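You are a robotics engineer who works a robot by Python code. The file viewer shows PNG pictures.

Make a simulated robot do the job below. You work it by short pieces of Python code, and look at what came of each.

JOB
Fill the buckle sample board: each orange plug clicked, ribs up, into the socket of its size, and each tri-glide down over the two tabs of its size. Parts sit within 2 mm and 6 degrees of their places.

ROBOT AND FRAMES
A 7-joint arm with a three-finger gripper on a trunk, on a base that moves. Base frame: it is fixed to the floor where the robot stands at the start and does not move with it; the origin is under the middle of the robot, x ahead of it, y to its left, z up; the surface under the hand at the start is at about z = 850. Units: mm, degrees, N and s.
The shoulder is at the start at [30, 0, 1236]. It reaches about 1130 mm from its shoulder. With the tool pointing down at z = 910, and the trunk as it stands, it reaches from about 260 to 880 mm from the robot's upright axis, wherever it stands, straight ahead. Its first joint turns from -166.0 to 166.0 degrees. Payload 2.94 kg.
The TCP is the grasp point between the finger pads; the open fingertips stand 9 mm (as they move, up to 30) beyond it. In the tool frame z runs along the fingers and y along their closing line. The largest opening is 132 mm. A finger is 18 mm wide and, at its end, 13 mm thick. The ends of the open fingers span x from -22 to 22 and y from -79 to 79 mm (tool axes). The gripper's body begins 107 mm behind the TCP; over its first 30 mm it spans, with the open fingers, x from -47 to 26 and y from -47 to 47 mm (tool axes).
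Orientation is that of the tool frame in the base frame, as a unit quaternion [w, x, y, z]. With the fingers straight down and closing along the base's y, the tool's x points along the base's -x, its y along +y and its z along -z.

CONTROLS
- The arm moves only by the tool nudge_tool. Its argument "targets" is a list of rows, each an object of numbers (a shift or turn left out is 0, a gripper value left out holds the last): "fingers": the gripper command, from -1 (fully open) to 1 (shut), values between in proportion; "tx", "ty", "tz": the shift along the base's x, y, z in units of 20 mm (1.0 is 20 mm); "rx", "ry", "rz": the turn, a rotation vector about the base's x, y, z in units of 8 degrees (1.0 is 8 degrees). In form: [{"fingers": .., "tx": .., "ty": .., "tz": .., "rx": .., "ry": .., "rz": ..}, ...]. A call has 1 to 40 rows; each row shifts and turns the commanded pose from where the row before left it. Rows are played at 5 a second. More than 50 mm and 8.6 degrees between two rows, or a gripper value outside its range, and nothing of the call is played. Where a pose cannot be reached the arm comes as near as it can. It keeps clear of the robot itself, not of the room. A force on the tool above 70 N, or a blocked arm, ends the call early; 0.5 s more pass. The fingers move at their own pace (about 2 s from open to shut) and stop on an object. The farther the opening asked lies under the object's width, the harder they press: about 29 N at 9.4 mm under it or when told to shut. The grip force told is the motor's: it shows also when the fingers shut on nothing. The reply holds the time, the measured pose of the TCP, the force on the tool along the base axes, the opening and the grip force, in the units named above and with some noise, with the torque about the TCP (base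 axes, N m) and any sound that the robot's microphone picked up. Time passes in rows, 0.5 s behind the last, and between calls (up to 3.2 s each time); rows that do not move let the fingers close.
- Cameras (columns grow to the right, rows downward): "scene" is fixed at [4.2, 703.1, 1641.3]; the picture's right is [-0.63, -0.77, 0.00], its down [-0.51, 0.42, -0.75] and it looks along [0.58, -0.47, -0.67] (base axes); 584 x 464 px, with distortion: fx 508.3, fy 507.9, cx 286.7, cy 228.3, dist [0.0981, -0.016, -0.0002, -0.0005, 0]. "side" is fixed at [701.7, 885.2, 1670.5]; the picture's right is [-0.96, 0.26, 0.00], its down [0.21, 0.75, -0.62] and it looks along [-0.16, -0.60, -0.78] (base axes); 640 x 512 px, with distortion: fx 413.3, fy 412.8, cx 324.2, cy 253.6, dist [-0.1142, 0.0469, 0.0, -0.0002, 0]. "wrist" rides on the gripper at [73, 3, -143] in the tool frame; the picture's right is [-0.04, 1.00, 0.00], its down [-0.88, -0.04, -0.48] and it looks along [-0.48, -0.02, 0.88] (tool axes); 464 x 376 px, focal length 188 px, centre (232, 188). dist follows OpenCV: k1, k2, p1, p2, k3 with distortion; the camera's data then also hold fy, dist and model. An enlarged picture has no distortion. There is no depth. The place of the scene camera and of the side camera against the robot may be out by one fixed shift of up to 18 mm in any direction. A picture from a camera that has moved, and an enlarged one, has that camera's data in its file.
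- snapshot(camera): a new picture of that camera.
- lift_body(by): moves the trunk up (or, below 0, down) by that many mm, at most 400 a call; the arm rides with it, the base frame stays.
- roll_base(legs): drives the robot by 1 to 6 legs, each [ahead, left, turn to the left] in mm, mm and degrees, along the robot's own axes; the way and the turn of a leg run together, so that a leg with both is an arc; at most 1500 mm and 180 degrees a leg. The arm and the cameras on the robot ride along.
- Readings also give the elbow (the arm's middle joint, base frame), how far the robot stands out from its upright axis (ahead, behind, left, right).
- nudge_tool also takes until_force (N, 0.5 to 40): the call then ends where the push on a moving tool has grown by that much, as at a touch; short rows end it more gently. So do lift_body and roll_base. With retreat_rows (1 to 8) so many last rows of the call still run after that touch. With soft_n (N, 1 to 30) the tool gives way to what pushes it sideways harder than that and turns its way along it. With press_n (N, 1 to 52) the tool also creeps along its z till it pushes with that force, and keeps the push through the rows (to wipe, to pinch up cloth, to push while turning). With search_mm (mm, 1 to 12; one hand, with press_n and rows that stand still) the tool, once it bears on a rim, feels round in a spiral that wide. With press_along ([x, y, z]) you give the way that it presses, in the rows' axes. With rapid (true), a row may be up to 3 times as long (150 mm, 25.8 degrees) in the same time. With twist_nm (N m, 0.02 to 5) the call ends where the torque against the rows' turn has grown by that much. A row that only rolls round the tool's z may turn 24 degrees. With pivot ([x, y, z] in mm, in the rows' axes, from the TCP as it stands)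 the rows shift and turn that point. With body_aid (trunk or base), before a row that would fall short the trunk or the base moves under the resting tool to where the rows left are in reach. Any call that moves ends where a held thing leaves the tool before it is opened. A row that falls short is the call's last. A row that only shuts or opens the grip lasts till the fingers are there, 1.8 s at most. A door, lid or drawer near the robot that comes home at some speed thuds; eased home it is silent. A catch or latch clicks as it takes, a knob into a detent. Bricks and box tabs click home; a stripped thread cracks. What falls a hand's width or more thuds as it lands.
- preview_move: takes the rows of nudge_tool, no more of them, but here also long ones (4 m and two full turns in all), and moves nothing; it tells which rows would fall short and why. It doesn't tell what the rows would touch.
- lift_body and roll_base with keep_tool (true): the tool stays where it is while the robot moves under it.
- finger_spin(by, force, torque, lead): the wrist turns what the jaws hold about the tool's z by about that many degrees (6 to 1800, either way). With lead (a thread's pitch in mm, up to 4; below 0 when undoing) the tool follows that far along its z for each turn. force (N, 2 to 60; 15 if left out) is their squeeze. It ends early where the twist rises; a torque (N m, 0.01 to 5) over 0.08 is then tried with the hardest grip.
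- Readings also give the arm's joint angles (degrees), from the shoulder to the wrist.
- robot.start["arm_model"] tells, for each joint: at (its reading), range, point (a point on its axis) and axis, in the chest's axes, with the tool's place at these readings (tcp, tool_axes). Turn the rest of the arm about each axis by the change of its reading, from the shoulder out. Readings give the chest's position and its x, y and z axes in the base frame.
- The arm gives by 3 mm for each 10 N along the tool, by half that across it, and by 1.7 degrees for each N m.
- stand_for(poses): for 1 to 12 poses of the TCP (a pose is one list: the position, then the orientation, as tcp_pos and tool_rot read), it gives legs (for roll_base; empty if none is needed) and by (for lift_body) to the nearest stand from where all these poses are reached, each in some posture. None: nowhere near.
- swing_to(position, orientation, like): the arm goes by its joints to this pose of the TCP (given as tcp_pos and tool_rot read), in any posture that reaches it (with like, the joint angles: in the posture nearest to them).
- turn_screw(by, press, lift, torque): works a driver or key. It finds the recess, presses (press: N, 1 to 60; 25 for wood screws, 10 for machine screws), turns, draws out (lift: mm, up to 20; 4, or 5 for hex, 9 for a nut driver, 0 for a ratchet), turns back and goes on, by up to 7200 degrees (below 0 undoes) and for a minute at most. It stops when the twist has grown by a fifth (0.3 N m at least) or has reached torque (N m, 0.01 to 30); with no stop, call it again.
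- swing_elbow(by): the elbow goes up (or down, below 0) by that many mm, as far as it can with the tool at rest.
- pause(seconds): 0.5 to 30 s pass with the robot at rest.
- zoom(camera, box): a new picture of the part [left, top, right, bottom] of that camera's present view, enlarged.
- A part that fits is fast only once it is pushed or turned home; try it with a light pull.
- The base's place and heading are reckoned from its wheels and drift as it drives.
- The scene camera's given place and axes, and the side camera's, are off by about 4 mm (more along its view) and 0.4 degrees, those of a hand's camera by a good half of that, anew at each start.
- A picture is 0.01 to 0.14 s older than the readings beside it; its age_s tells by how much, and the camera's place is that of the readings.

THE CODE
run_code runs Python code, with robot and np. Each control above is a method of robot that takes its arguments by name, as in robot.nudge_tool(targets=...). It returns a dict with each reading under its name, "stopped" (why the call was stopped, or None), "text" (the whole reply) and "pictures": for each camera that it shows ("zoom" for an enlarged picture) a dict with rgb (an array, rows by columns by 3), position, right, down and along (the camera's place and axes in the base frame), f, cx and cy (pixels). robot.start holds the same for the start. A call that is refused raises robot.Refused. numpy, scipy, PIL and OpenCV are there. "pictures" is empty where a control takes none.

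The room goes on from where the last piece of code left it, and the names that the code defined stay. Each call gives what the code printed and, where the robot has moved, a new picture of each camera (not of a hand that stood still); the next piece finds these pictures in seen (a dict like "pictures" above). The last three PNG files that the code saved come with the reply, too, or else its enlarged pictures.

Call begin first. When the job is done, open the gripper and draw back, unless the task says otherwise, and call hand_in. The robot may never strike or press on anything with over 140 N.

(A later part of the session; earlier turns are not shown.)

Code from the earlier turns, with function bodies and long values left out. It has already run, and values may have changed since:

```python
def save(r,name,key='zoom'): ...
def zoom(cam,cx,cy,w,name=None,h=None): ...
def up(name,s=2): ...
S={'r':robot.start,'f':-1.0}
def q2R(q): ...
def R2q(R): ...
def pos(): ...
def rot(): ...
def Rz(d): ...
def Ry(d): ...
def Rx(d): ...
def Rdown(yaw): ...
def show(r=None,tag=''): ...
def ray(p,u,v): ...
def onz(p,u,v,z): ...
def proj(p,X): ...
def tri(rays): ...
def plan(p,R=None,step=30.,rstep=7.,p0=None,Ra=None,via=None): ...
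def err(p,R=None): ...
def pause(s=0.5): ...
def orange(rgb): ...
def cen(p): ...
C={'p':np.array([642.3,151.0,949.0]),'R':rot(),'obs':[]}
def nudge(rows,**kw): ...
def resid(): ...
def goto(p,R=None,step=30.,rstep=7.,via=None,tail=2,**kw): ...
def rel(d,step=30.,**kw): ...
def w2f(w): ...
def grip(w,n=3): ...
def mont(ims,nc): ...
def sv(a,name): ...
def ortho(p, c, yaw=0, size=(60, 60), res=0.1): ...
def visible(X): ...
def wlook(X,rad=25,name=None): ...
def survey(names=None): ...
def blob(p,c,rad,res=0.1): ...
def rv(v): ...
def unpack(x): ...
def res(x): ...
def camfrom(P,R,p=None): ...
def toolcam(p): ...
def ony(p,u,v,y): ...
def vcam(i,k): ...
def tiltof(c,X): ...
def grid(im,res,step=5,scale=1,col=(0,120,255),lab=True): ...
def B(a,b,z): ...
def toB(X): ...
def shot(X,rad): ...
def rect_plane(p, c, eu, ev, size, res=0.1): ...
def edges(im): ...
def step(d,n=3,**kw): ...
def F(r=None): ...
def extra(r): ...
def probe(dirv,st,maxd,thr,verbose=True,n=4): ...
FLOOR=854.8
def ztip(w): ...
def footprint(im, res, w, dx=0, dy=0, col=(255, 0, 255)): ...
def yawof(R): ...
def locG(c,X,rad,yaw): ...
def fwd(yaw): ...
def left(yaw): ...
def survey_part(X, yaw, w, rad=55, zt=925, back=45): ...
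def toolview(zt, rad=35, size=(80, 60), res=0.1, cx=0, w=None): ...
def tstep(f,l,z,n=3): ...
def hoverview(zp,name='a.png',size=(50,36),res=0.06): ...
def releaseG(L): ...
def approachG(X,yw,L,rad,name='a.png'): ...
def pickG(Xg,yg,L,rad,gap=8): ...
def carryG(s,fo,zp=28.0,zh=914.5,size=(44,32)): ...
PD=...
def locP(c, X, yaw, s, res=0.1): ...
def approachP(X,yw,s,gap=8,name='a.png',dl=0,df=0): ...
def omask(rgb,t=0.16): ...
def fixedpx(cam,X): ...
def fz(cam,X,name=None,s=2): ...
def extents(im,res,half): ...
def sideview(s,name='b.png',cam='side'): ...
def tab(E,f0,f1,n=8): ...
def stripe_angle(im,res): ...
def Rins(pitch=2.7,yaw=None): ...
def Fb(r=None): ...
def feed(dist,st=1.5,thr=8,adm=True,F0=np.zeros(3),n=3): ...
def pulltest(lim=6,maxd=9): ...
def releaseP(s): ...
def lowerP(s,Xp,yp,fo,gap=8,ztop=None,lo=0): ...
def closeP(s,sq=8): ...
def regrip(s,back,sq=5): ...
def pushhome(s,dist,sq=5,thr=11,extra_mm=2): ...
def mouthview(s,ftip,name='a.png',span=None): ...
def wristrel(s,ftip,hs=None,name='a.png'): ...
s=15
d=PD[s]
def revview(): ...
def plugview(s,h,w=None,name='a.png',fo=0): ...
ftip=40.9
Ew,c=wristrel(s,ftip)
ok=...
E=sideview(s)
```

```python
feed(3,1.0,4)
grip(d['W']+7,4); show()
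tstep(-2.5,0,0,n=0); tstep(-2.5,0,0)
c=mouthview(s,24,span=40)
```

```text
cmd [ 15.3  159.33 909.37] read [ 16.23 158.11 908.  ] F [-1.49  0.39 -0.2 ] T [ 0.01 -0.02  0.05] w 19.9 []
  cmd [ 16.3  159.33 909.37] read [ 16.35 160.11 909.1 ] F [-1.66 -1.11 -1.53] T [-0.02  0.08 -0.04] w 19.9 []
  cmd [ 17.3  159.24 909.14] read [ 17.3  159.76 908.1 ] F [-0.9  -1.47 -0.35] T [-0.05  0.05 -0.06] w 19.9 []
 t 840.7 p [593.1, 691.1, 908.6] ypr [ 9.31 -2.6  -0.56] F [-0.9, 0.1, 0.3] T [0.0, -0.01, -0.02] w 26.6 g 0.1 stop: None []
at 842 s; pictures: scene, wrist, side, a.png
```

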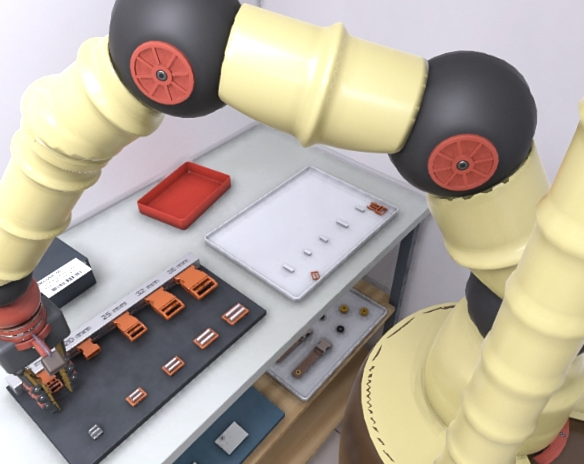

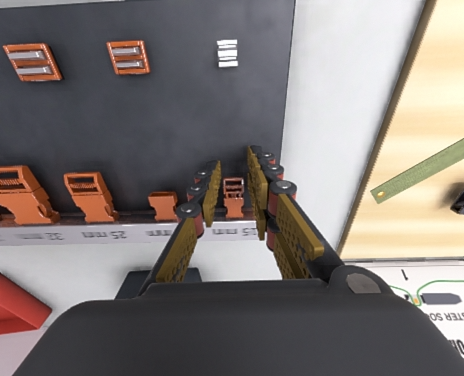

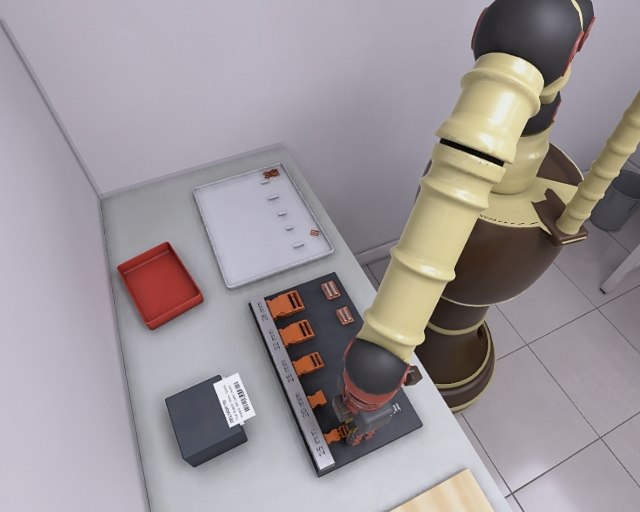

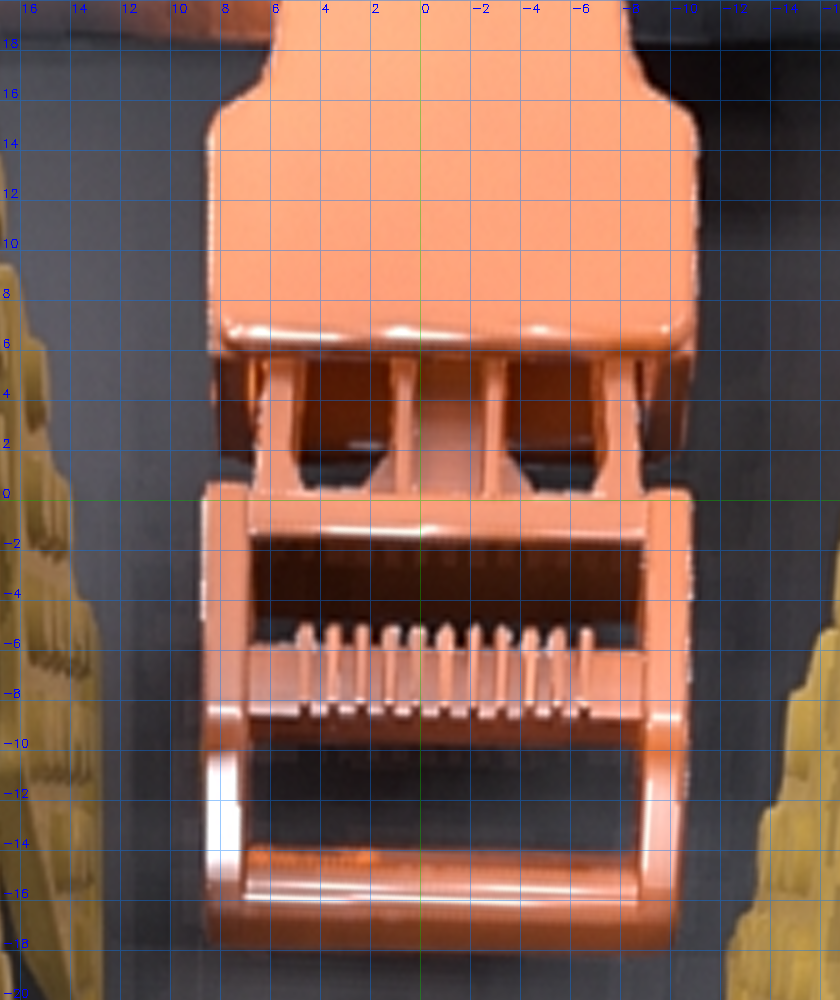

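```python
tstep(0.9,-0.8,0); c=mouthview(s,24,'c.png',span=40)
pushhome(s,9,sq=2.6,thr=5,extra_mm=1)
c=mouthview(s,26,span=44)
```

```text
t 846.5 p [589.6, 689.9, 907.1] ypr [ 9.19 -2.72 -0.45] F [-0.3, 0.3, -0.5] T [0.01, 0.01, -0.03] w 20.3 g 6.7 stop: None []
[-0.25  0.15  0.16]
  cmd [ 14.21 158.42 909.14] read [ 15.28 159.78 908.3 ] F [-0.86 -0.09 -0.15] w 20.3 []
  cmd [ 15.21 158.42 909.14] read [ 15.47 159.04 908.3 ] F [-1.53  1.18  0.32] w 20.3 []
  cmd [ 16.21 158.52 909.14] read [ 16.29 159.11 907.5 ] F [-1.42  0.94 -0.09] w 20.3 []
  cmd [ 17.21 158.59 909.14] read [ 19.33 159.13 907.7 ] F [-1.14 -0.34 -0.15] w 20.3 ['heard: snap']
  cmd [ 18.21 158.59 909.14] read [ 19.32 159.04 907.8 ] F [ 0.45 -0.63 -0.06] w 20.3 []
at 851 s; pictures: scene, wrist, side, c.png, a.png
```

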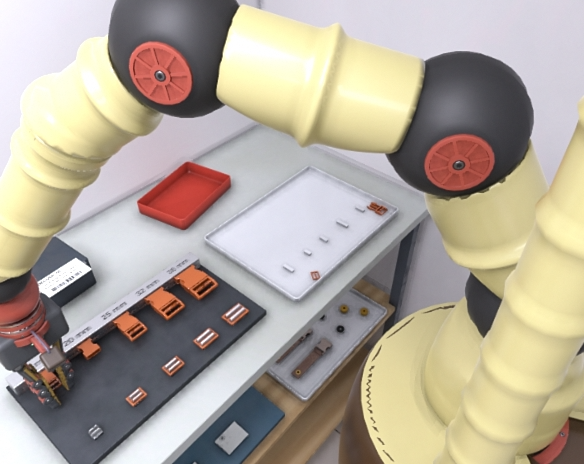

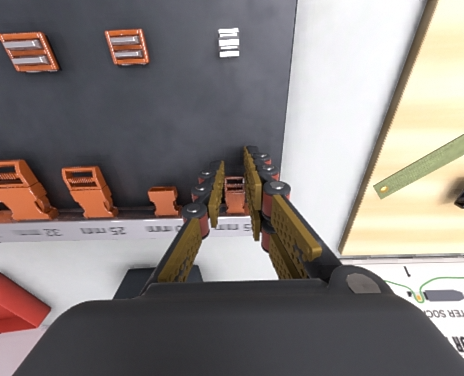

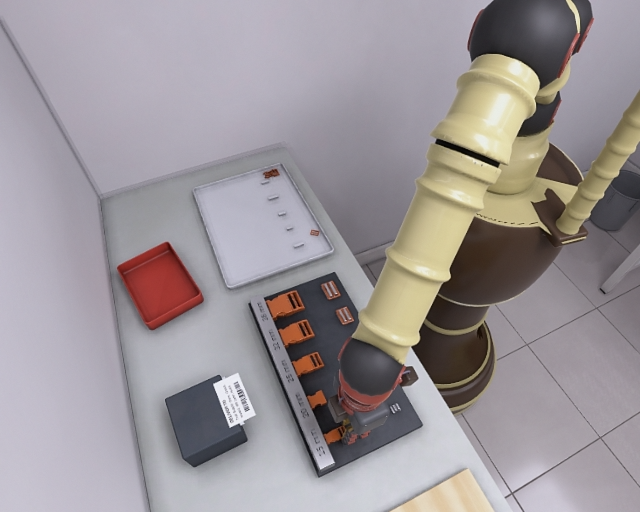

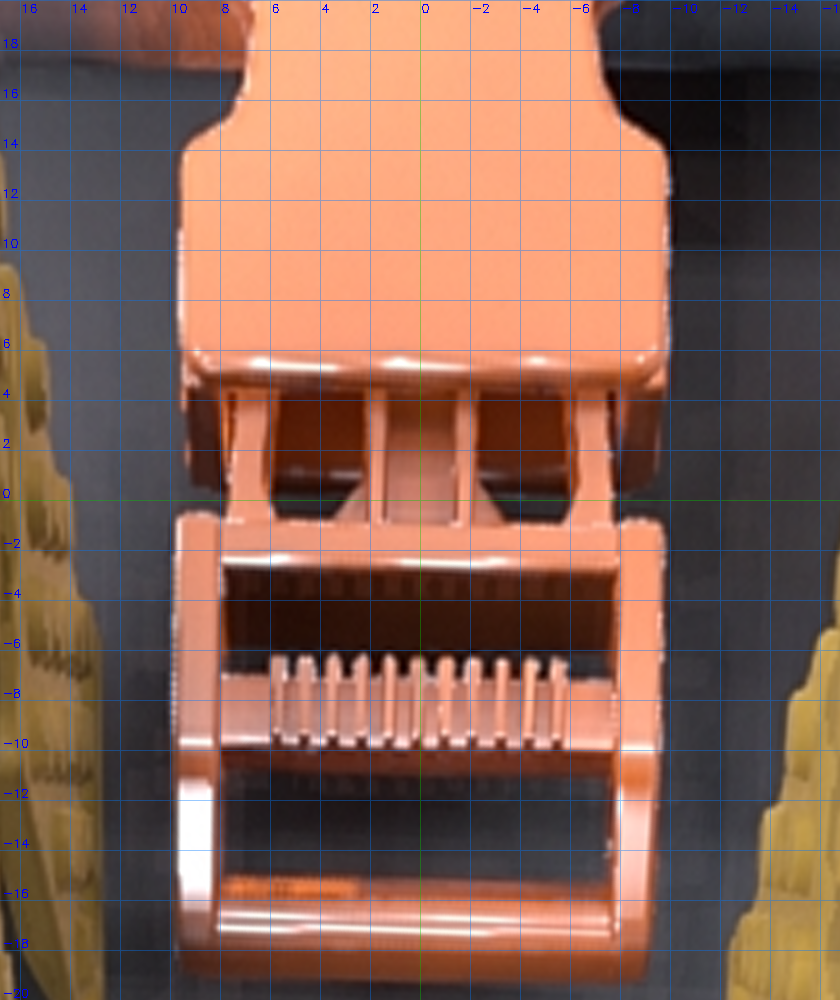

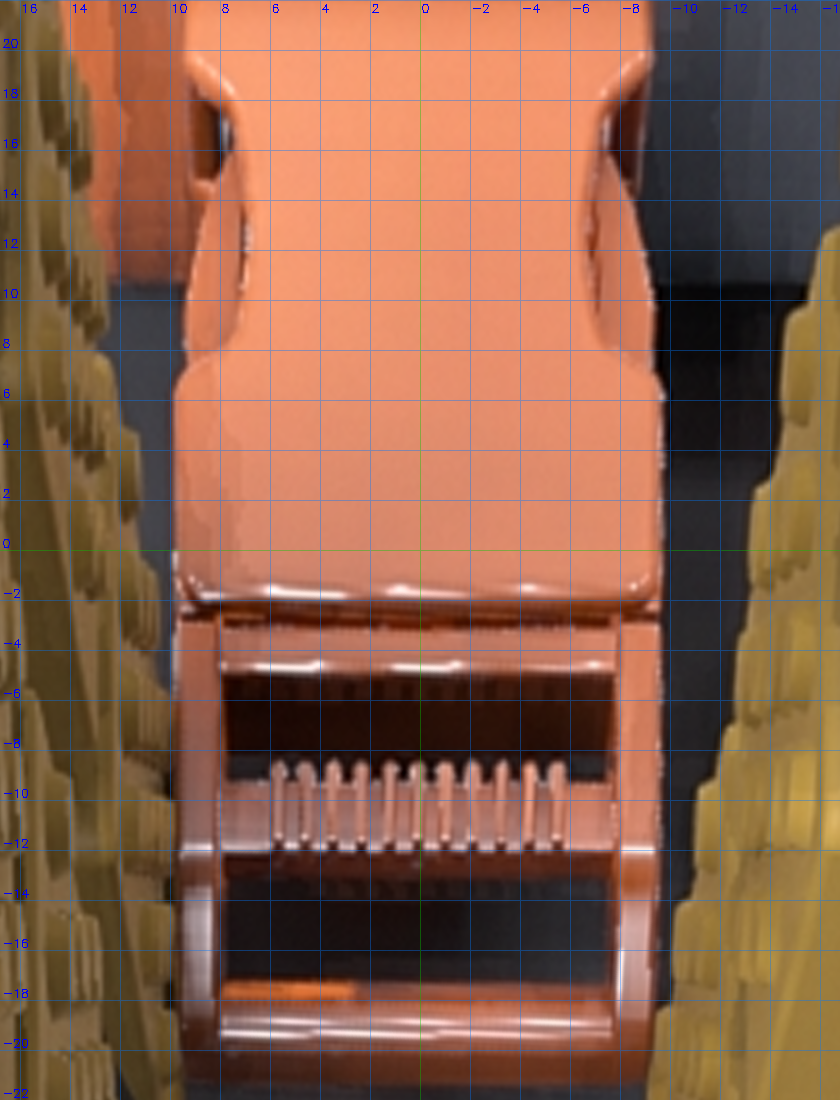

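```python
pulltest(2.5,4); c=mouthview(s,26,'c.png',span=44)
releaseP(15); S['dz']=0
goto([620,300,1000],Rdown(5))
Xp,yp=approachP([591.5,-82],7.1,20)
im=footprint(grid(ortho(S['wide'],Xp,yp,(120,110),0.12)[0],0.12,5),0.12,0,3,0); sv(im,'a.png')
```

```text
pull cmd [ 17.21 158.59 909.14] read [ 19.3  158.94 908.  ] F [1.2  0.88 0.15] []
  pull cmd [ 16.21 158.59 909.14] read [ 19.12 159.07 908.  ] F [2.35 0.15 0.04] []
  pull cmd [ 16.35 159.51 907.8 ] read [ 16.35 159.51 907.8 ] F [1.52 1.52 0.28] ['stopped in row 4: the held thing left the tool; the commanded pose is now the measured one']
  pull cmd [ 15.35 159.51 907.8 ] read [ 15.46 160.25 906.7 ] F [ 0.54  1.53 -0.16] []
  relaxed [ 0.54  1.53 -0.16]
[588.79 -81.   859.45] 7.174308574199676 [45.39 26.68  0.07] False (array([0.1 , 0.27, 0.5 ]), array([ 0.24, -0.21,  0.24]))
at 871 s; pictures: scene, wrist, side, c.png, a.png
```

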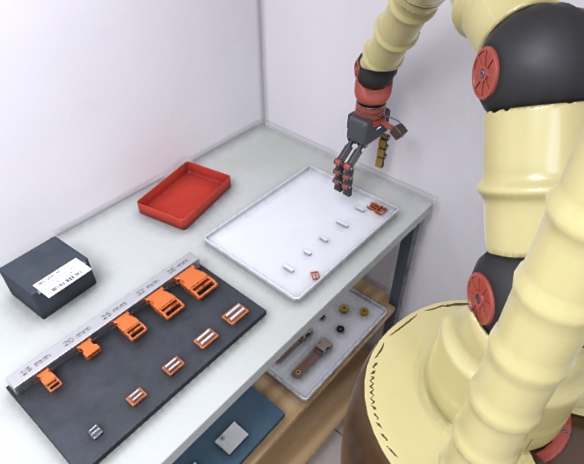

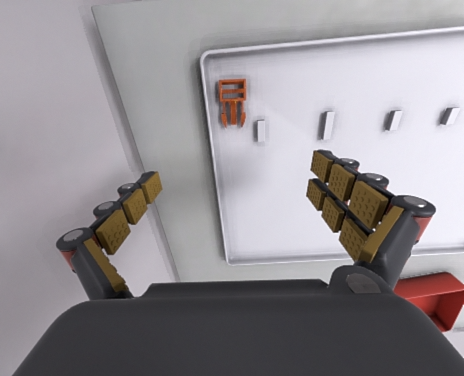

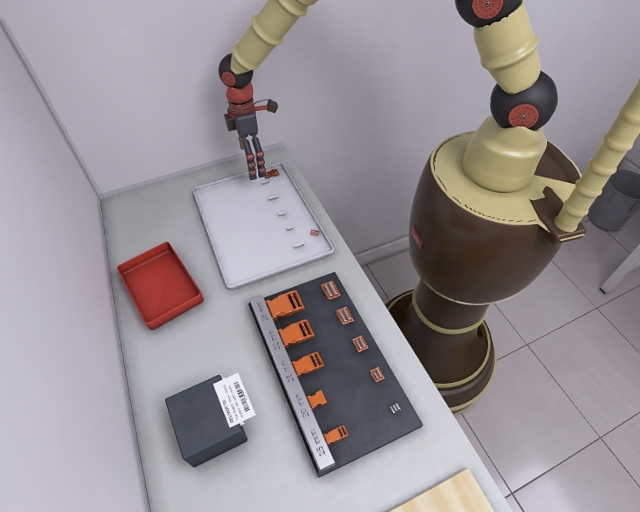

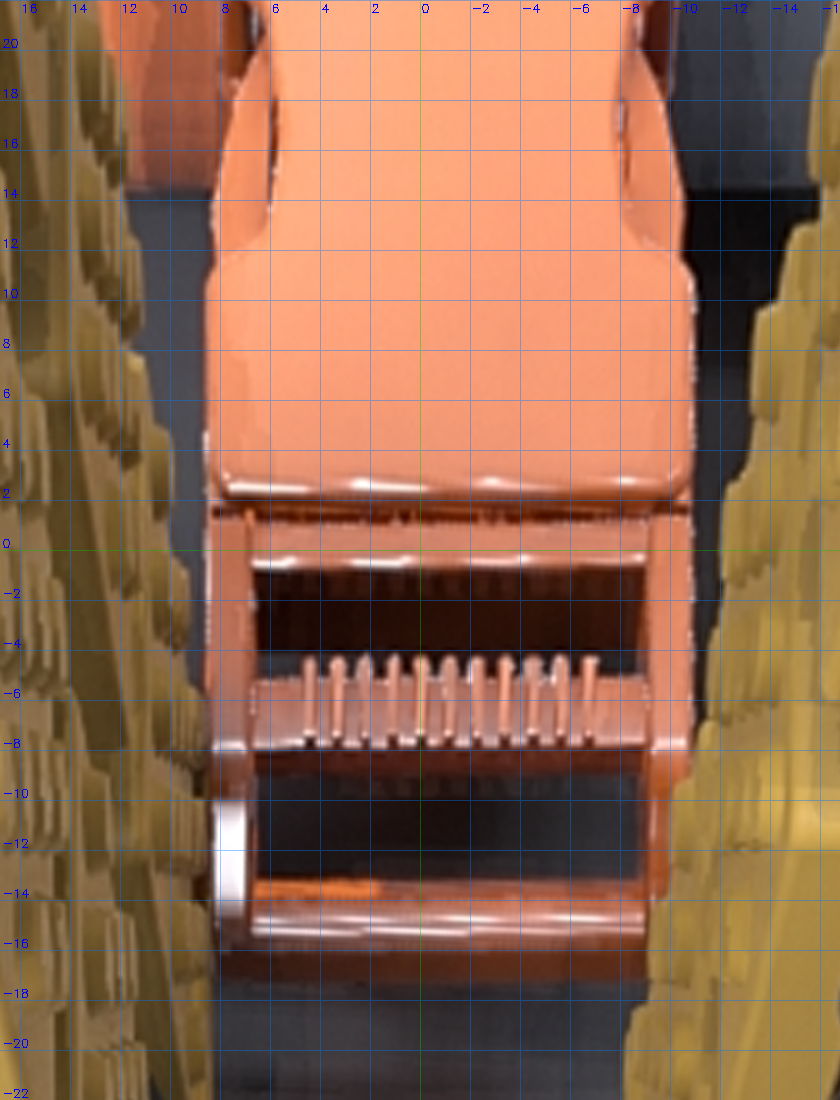

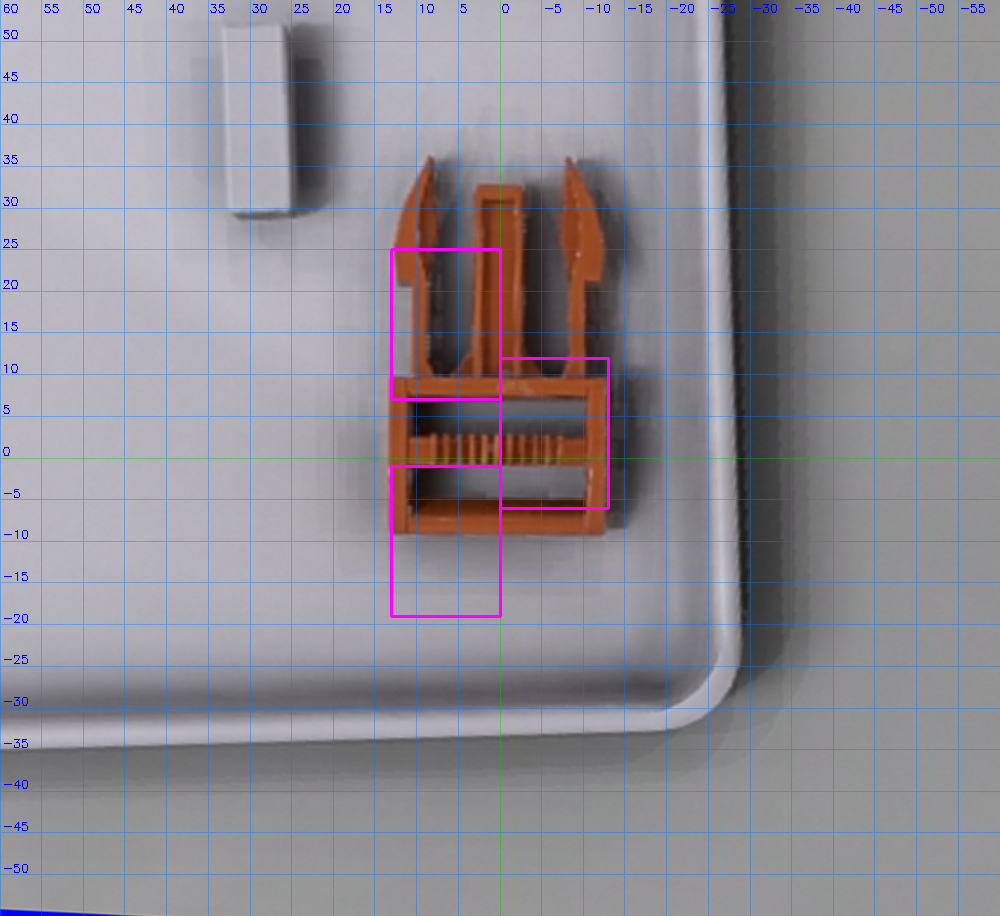

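```python
def realign(n=12,target=(0.2,0.0,-1.3),rt=(-0.15,0.05,-0.25)):
    P=C['p'].copy(); R=C['R'].copy(); O=[]; rng=np.random.default_rng(1)
    for i in range(n):
        goto(P+np.r_[rng.uniform(-15,15,2),rng.uniform(5,30)],Rz(rng.uniform(-8,8))@R); O.append(np.r_[resid()])
    m=np.mean(O,0); print('mean resid',m,'sd',np.std(O,0))
    C['p']=C['p']+m[:3]-np.array(target); C['R']=rv(m[3:]-np.array(rt))@C['R']
realign()
s=20; d=PD[s]
Xp,yp=approachP(Xp,7.1,20)
w=10; P=np.r_[Xp[:2],0]+fwd(yp)*3.0
goto(P+[0,0,925],Rdown(yp)); grip(w,4)
goto(P+[0,0,FLOOR+d['H']+ztip(w)+5],Rdown(yp),step=8); pause(0.6)
c,im,p=toolview(C['p'][2]-FLOOR-d['H'],35,size=(60,70),cx=10); sv(footprint(grid(im,0.1),0.1,w,-10),'a.png')
fz('scene',np.r_[Xp[:2],865],'b.png')
```

```text
mean resid [-1.31 -0.03  0.18  0.25 -0.18  0.09] sd [0.81 0.64 0.72 0.08 0.1  0.09]
[588.33 -82.63 859.45] 7.507337188720703 [45.88 26.99  0.07] False (array([ 0.41,  0.86, -1.8 ]), array([-0.11, -0.01, -0.1 ]))
at 892 s; pictures: scene, wrist, side, a.png, b.png
```

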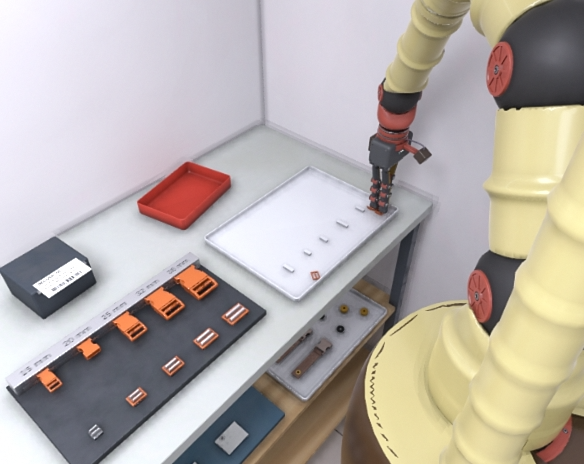

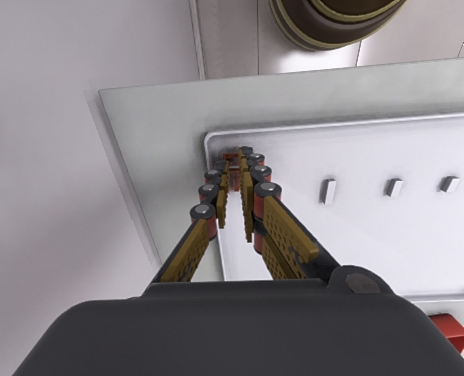

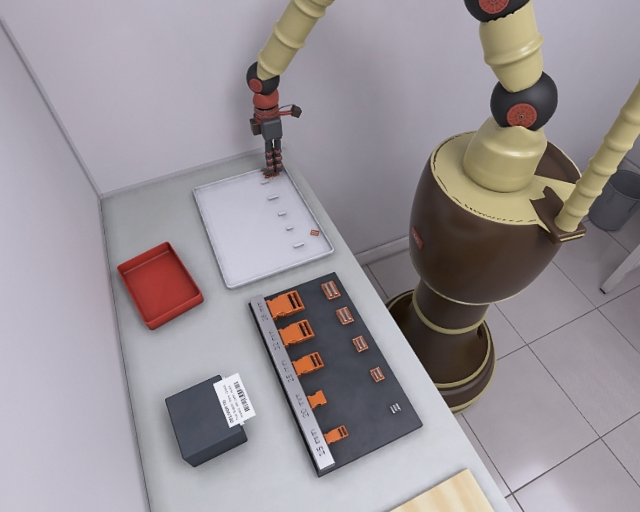

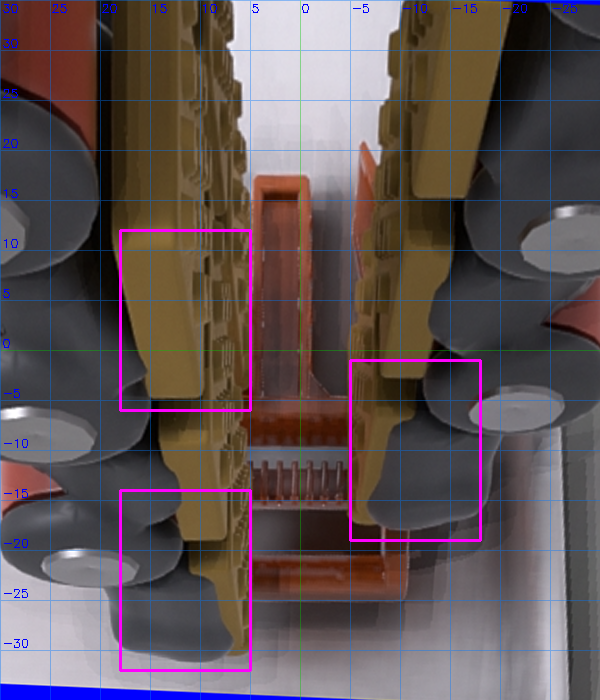

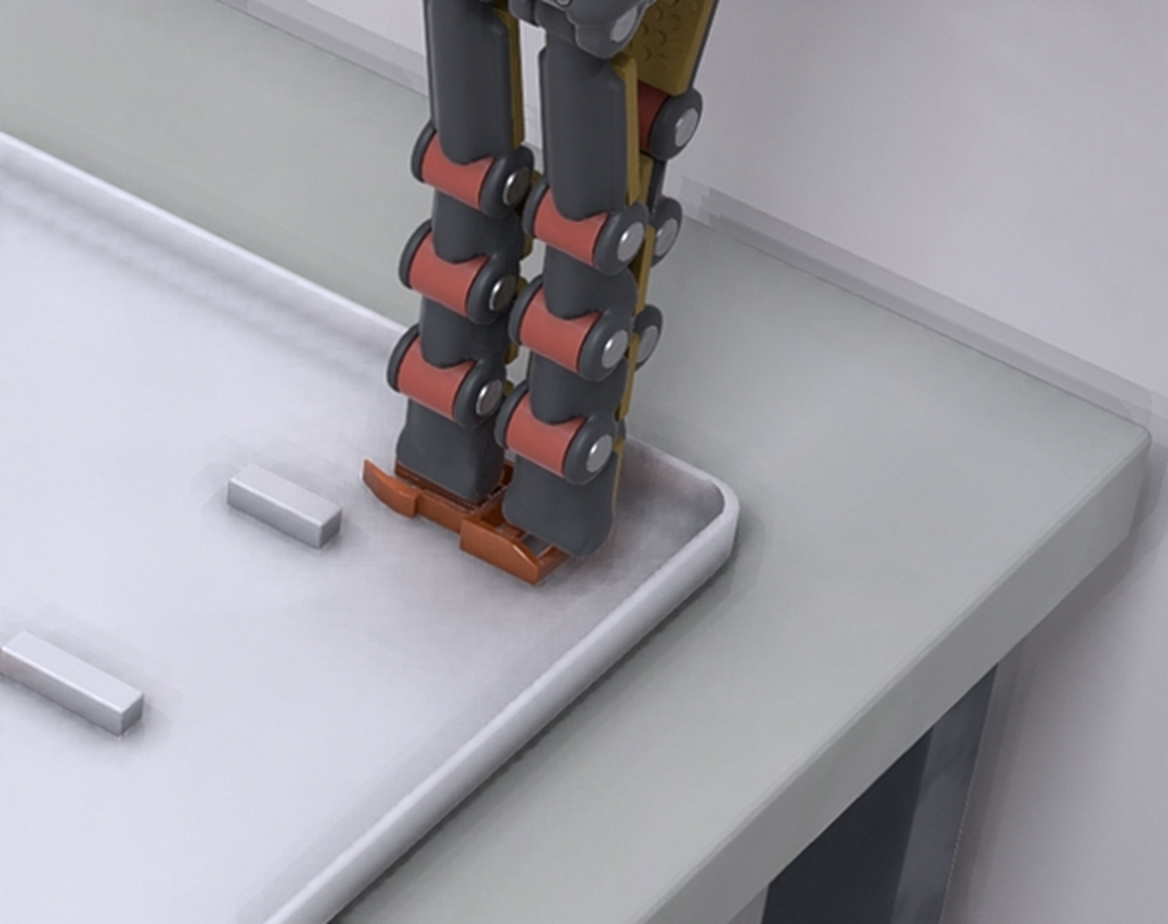

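```python
def drag(vec,n,fz_=2.5,drot=0):
    vec=np.asarray(vec,float); f=F()
    for i in range(n):
        dz=float(np.clip(0.2*(f[2]-fz_),-0.4,0.4))
        dd=vec/n
        r=nudge([dict(tx=dd[0]/20,ty=dd[1]/20,tz=dz/20,rz=drot/n/8)]+[{}]*3); f=F(r)
        print('  cmd',C['p'],'F',f,extra(r))
        if r['stopped'] or np.linalg.norm(f[:2])>6: return False
    return True
tstep(-0.5,1.7,-2)
lg=probe([0,0,-1],0.6,6,2.0,n=3)
if lg[-1][2][2]>2.0:
    drag(left(yp)*10.5-fwd(yp)*1.0,10)
    tstep(0,-0.5,0.8); tstep(0,0,1.5); rel([0,0,20],step=4)
fz('scene',np.r_[Xp[:2],865],'b.png')
Xp,yp=approachP(Xp+left(yp)*9,yp,20,df=-3)
```

```text
cmd [590.58 -80.61 893.69] read [591.9 -80.3 892.6] F [ 0.29 -0.2   0.3 ] []
  cmd [590.58 -80.61 893.09] read [591.4 -80.1 892.3] F [ 0.16 -0.09 -0.28] []
  cmd [590.58 -80.61 892.49] read [591.4 -80.1 892.3] F [ 0.37  0.1  -0.07] []
  cmd [590.58 -80.61 891.89] read [591.4 -78.9 889.7] F [0.06 0.   0.09] []
  cmd [590.58 -80.61 891.29] read [590.7 -80.9 888.5] F [-0.07  0.17  0.1 ] []
  cmd [590.58 -80.61 890.69] read [590.3 -80.7 888.3] F [ 0.7  -0.32  1.53] []
  cmd [590.58 -80.61 890.09] read [590.3 -80.6 888.2] F [0.33 0.13 2.07] []
  cmd [590.35 -79.59 890.  ] F [ 0.22 -0.53  2.49] []
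  cmd [590.11 -78.56 890.  ] F [ 0.59 -0.32  2.8 ] []
  cmd [589.88 -77.53 890.06] F [ 0.01 -0.78  2.7 ] []
  cmd [589.64 -76.5  890.1 ] F [ 0.35 -1.03  2.87] []
  cmd [589.4  -75.47 890.17] F [ 0.18 -0.4   2.8 ] []
  cmd [589.17 -74.45 890.23] F [0.09 0.   1.11] []
  cmd [588.93 -73.42 889.96] F [ 0.5  -0.16  1.7 ] []
  cmd [588.69 -72.39 889.8 ] F [ 0.18 -1.13  2.62] []
  cmd [588.46 -71.36 889.82] F [ 0.24 -0.7   2.84] []
  cmd [588.22 -70.33 889.89] F [ 0.24 -0.43  2.81] []
[584.72 -71.74 859.45] 7.155578634142875 [45.59 26.71  0.04] False (array([ 0.8 , -0.29, -1.5 ]), array([-0.01,  0.11, -0.17]))
at 918 s; pictures: scene, wrist, side, b.png, a.png
```

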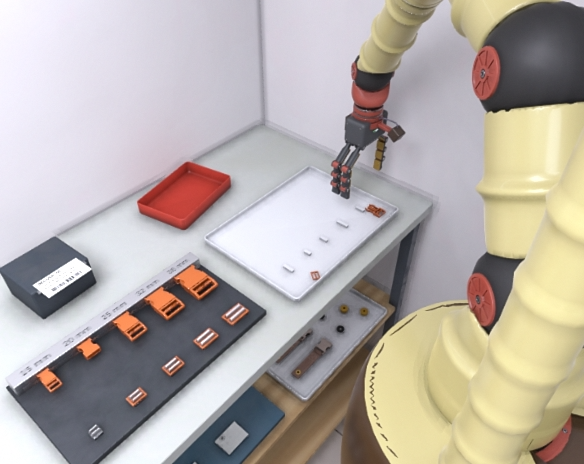

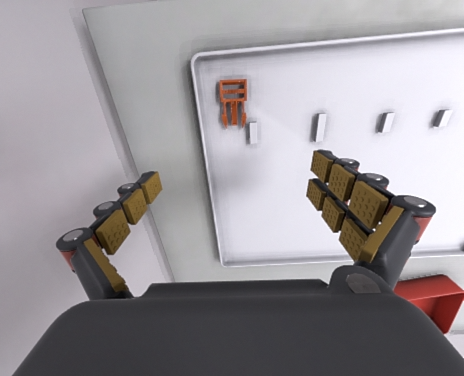

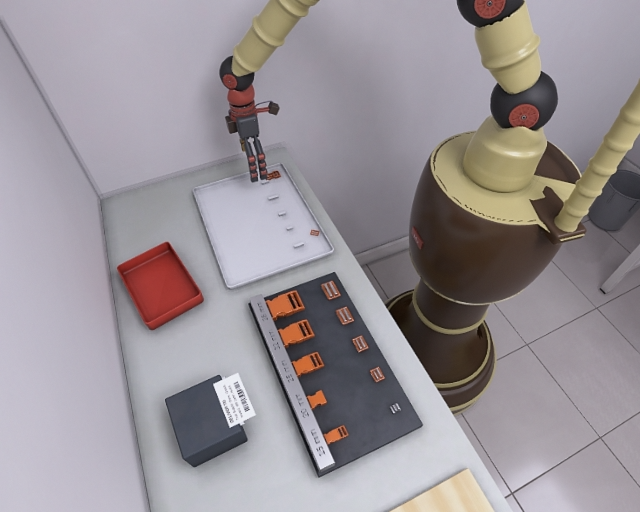

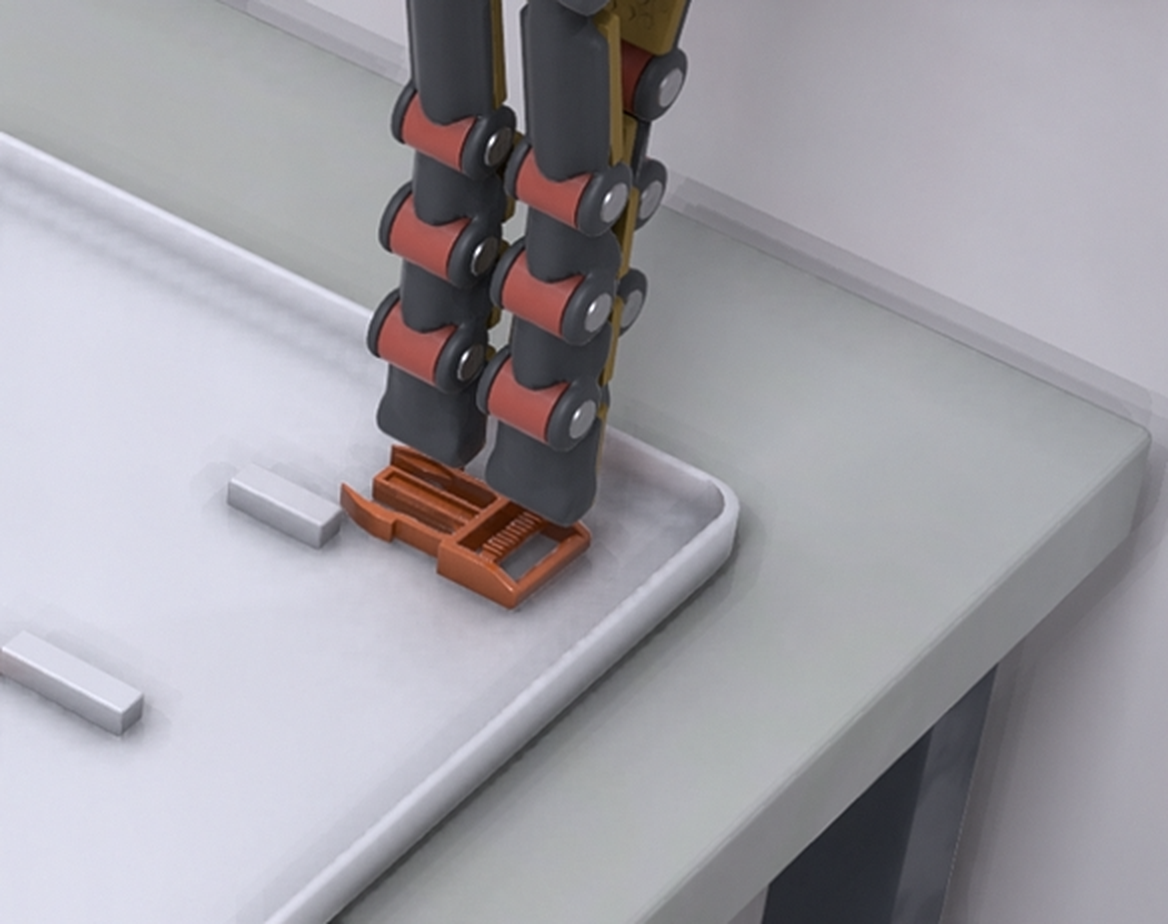

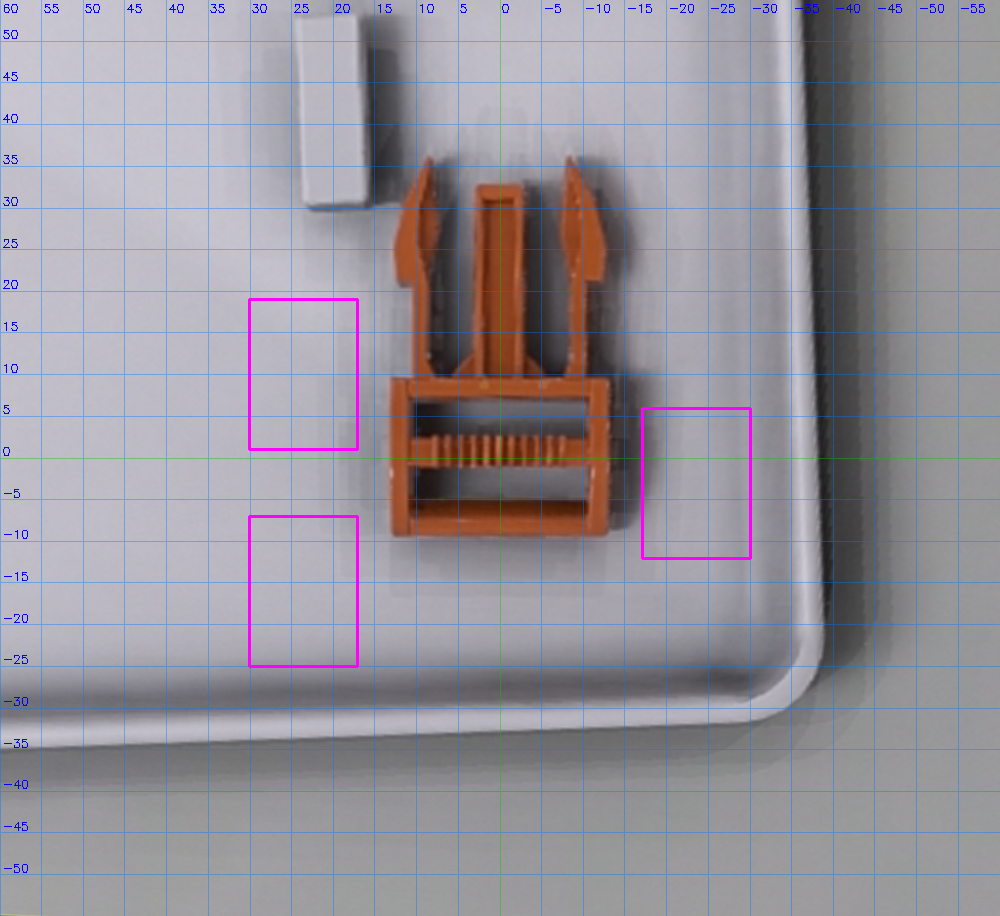

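```python
if lowerP(s,Xp,yp,2.5,gap=7.2,lo=-0.3):
    grip(d['W']+1.5,3); show()
    grip(d['W']-7,5); show()
    rel([0,0,20],step=3); show()
    o,y,e,c=plugview(s,ztip(d['W'])-d['H']/2,name='b.png',fo=2.5)
```

```text
offset [  0.95  -0.25 -40.2 ] 0.00019760566647164524 [46.8  26.7   0.03]
offset [  2.2  -0.3 -38.2] -0.0008930794429033995 [46.5  26.6   0.03]
  cmd [580.73 -71.9  886.65] read [580.7 -71.4 884.5] F [-0.09 -0.14 -0.36] []
  cmd [580.73 -71.9  885.95] read [581.3 -72.3 884.9] F [-0.07  0.01 -0.03] []
  cmd [580.73 -71.9  885.25] read [582.1 -71.6 882.7] F [-0.1  -0.5   1.19] []
offset [  1.94  -1.91 -25.8 ] 2.453198194503784 [50.77 39.14  0.21] [580.73 -71.9  885.25]
 t 935.3 p [582.3, -71.7, 882.5] ypr [6.88 0.   0.  ] F [0.3, 0.3, 1.8] T [0.0, -0.02, -0.02] w 27.6 g 0.1 stop: None []
 t 937.1 p [581.7, -71.5, 882.7] ypr [ 6.77 -0.11 -0.12] F [0.0, -0.3, 0.1] T [0.05, 0.02, -0.01] w 26.3 g 17.4 stop: None []
 t 939.2 p [581.7, -71.2, 903.4] ypr [ 6.77 -0.11 -0.12] F [0.1, -0.2, -0.2] T [0.04, -0.01, -0.01] w 26.3 g 17.8 stop: None []
at 939 s; pictures: scene, wrist, side, a.png, b.png
```

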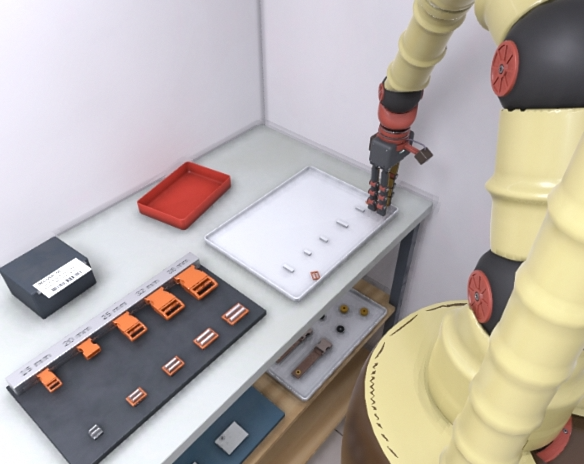

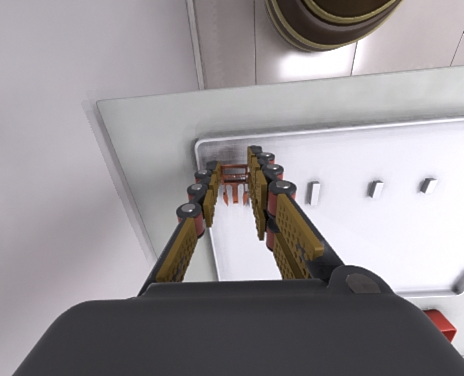

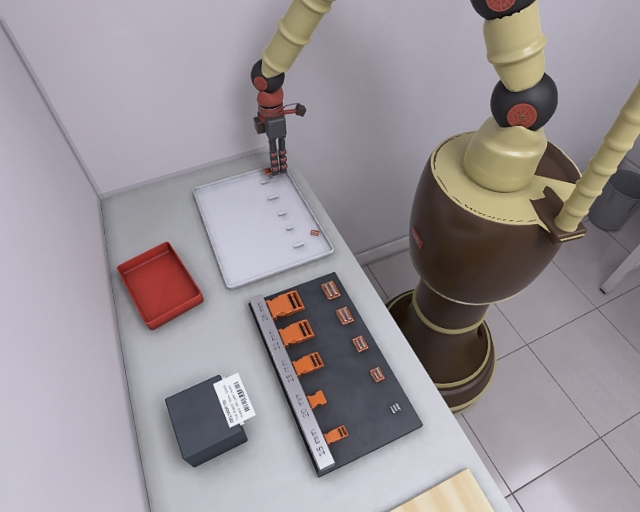

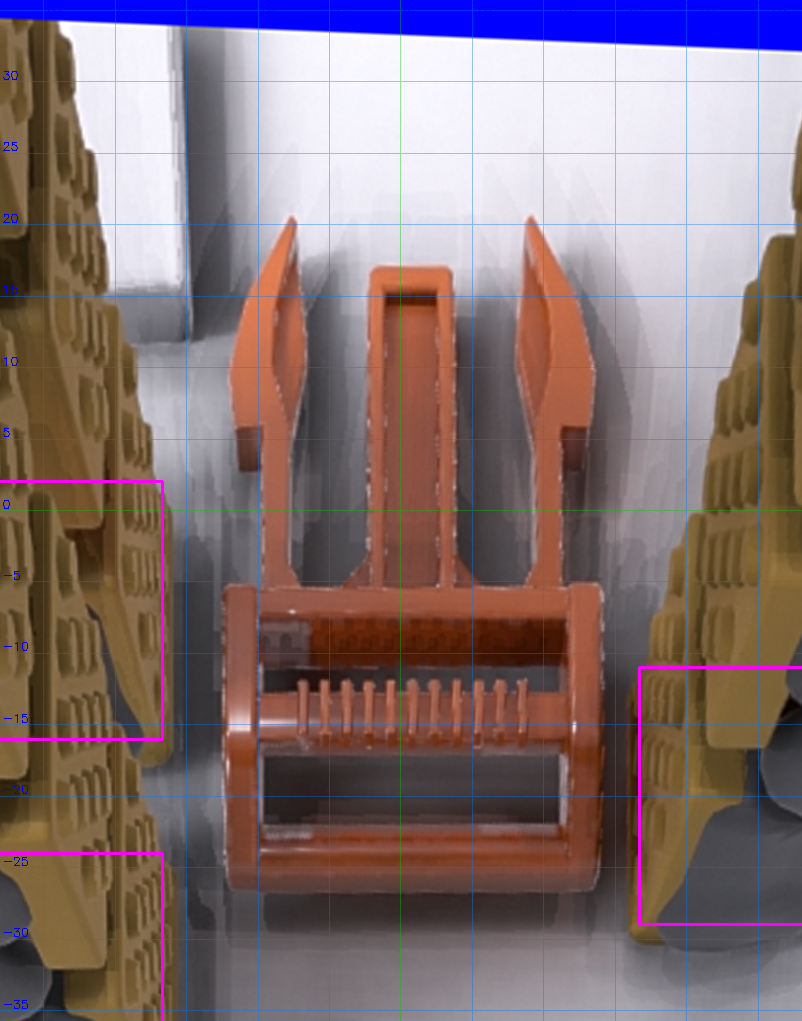

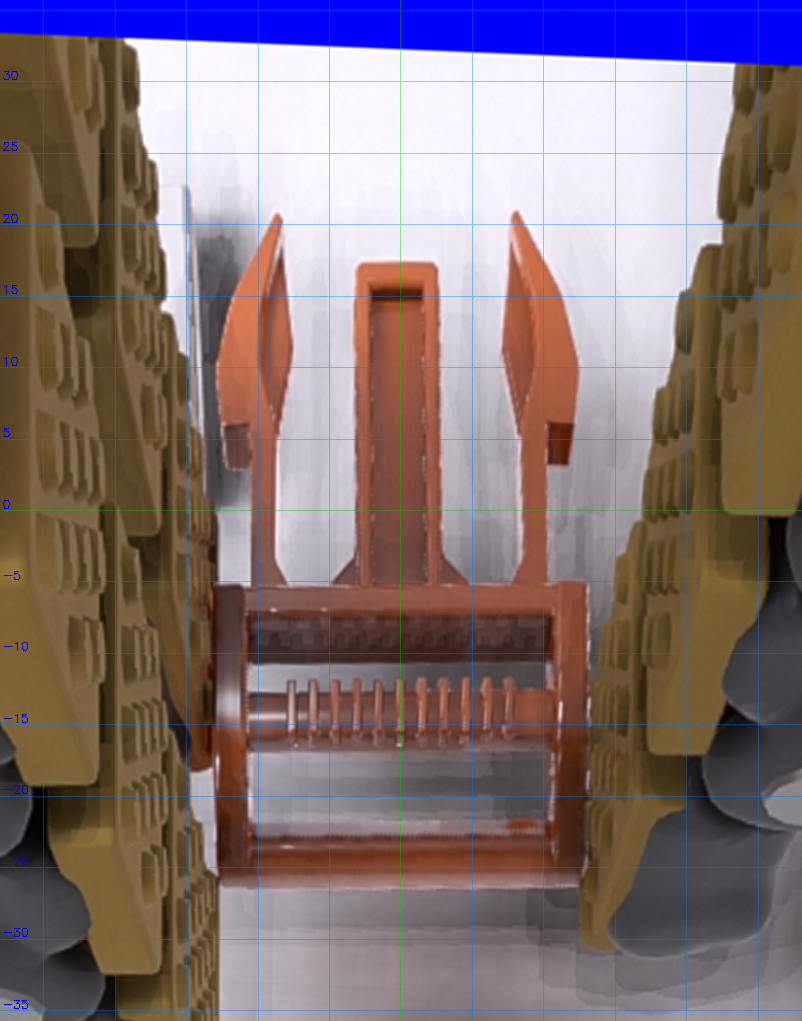

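```python
S['dz']=-0.3
rel([0,0,60]); ftip=40.7
goto([620,300,980],Rdown(7))
goto(B(35.9-ftip-8,85.0,960),Rins())
goto(B(35.9-ftip-8,85.0,910.2),Rins(),step=10)
for i in range(3): tstep(1.4,0,0)
show(); print(resid())
Ew,c=wristrel(s,ftip); tab(Ew,12,-15,10)
E=sideview(s); tab(E,14,-22,19); up('b.png',2)
```

```text
t 951.3 p [578.8, 612.2, 907.9] ypr [ 9.3  -2.38 -0.42] F [0.3, -0.5, 0.3] T [0.0, 0.04, -0.01] w 26.3 g 17.9 stop: None []
(array([ 0.59, -0.43, -2.3 ]), array([-0.47,  0.25, -0.02]))
   f 12.0  centre -1.60  width 25.85
   f 9.0  centre -1.65  width 26.05
   f 6.0  centre -1.52  width 26.20
   f 3.0  centre -1.50  width 25.45
   f -0.0  centre -1.40  width 24.85
   f -3.0  centre 0.35  width 20.05
   f -6.0  centre 0.35  width 22.85
   f -9.0  centre 0.35  width 24.25
   f -12.0  centre 1.33  width 27.20
   f -15.0  centre 1.78  width 27.60
parallax per mm up: fwd -0.15 left -0.32
   f 14.0  centre 1.14  width 29.46
   f 12.0  centre 1.14  width 29.46
   f 10.0  centre 1.17  width 29.40
   f 8.0  centre 1.14  width 29.34
   f 6.0  centre 0.99  width 28.68
   f 4.0  centre nan  width nan
   f 2.0  centre nan  width nan
   f 0.0  centre 3.48  width 20.58
   f -2.0  centre 3.48  width 22.62
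   f -4.0  centre 3.51  width 24.60
   f -6.0  centre 3.45  width 26.04
   f -8.0  centre 3.39  width 27.00
   f -10.0  centre 3.33  width 27.72
   f -12.0  centre 3.30  width 27.42
   f -14.0  centre 3.06  width 26.58
   f -16.0  centre 3.24  width 22.98
   f -18.0  centre 4.38  width 25.26
   f -20.0  centre 4.02  width 24.66
   f -22.0  centre 2.97  width 22.56
at 951 s; pictures: scene, wrist, side, a.png, b.png
```

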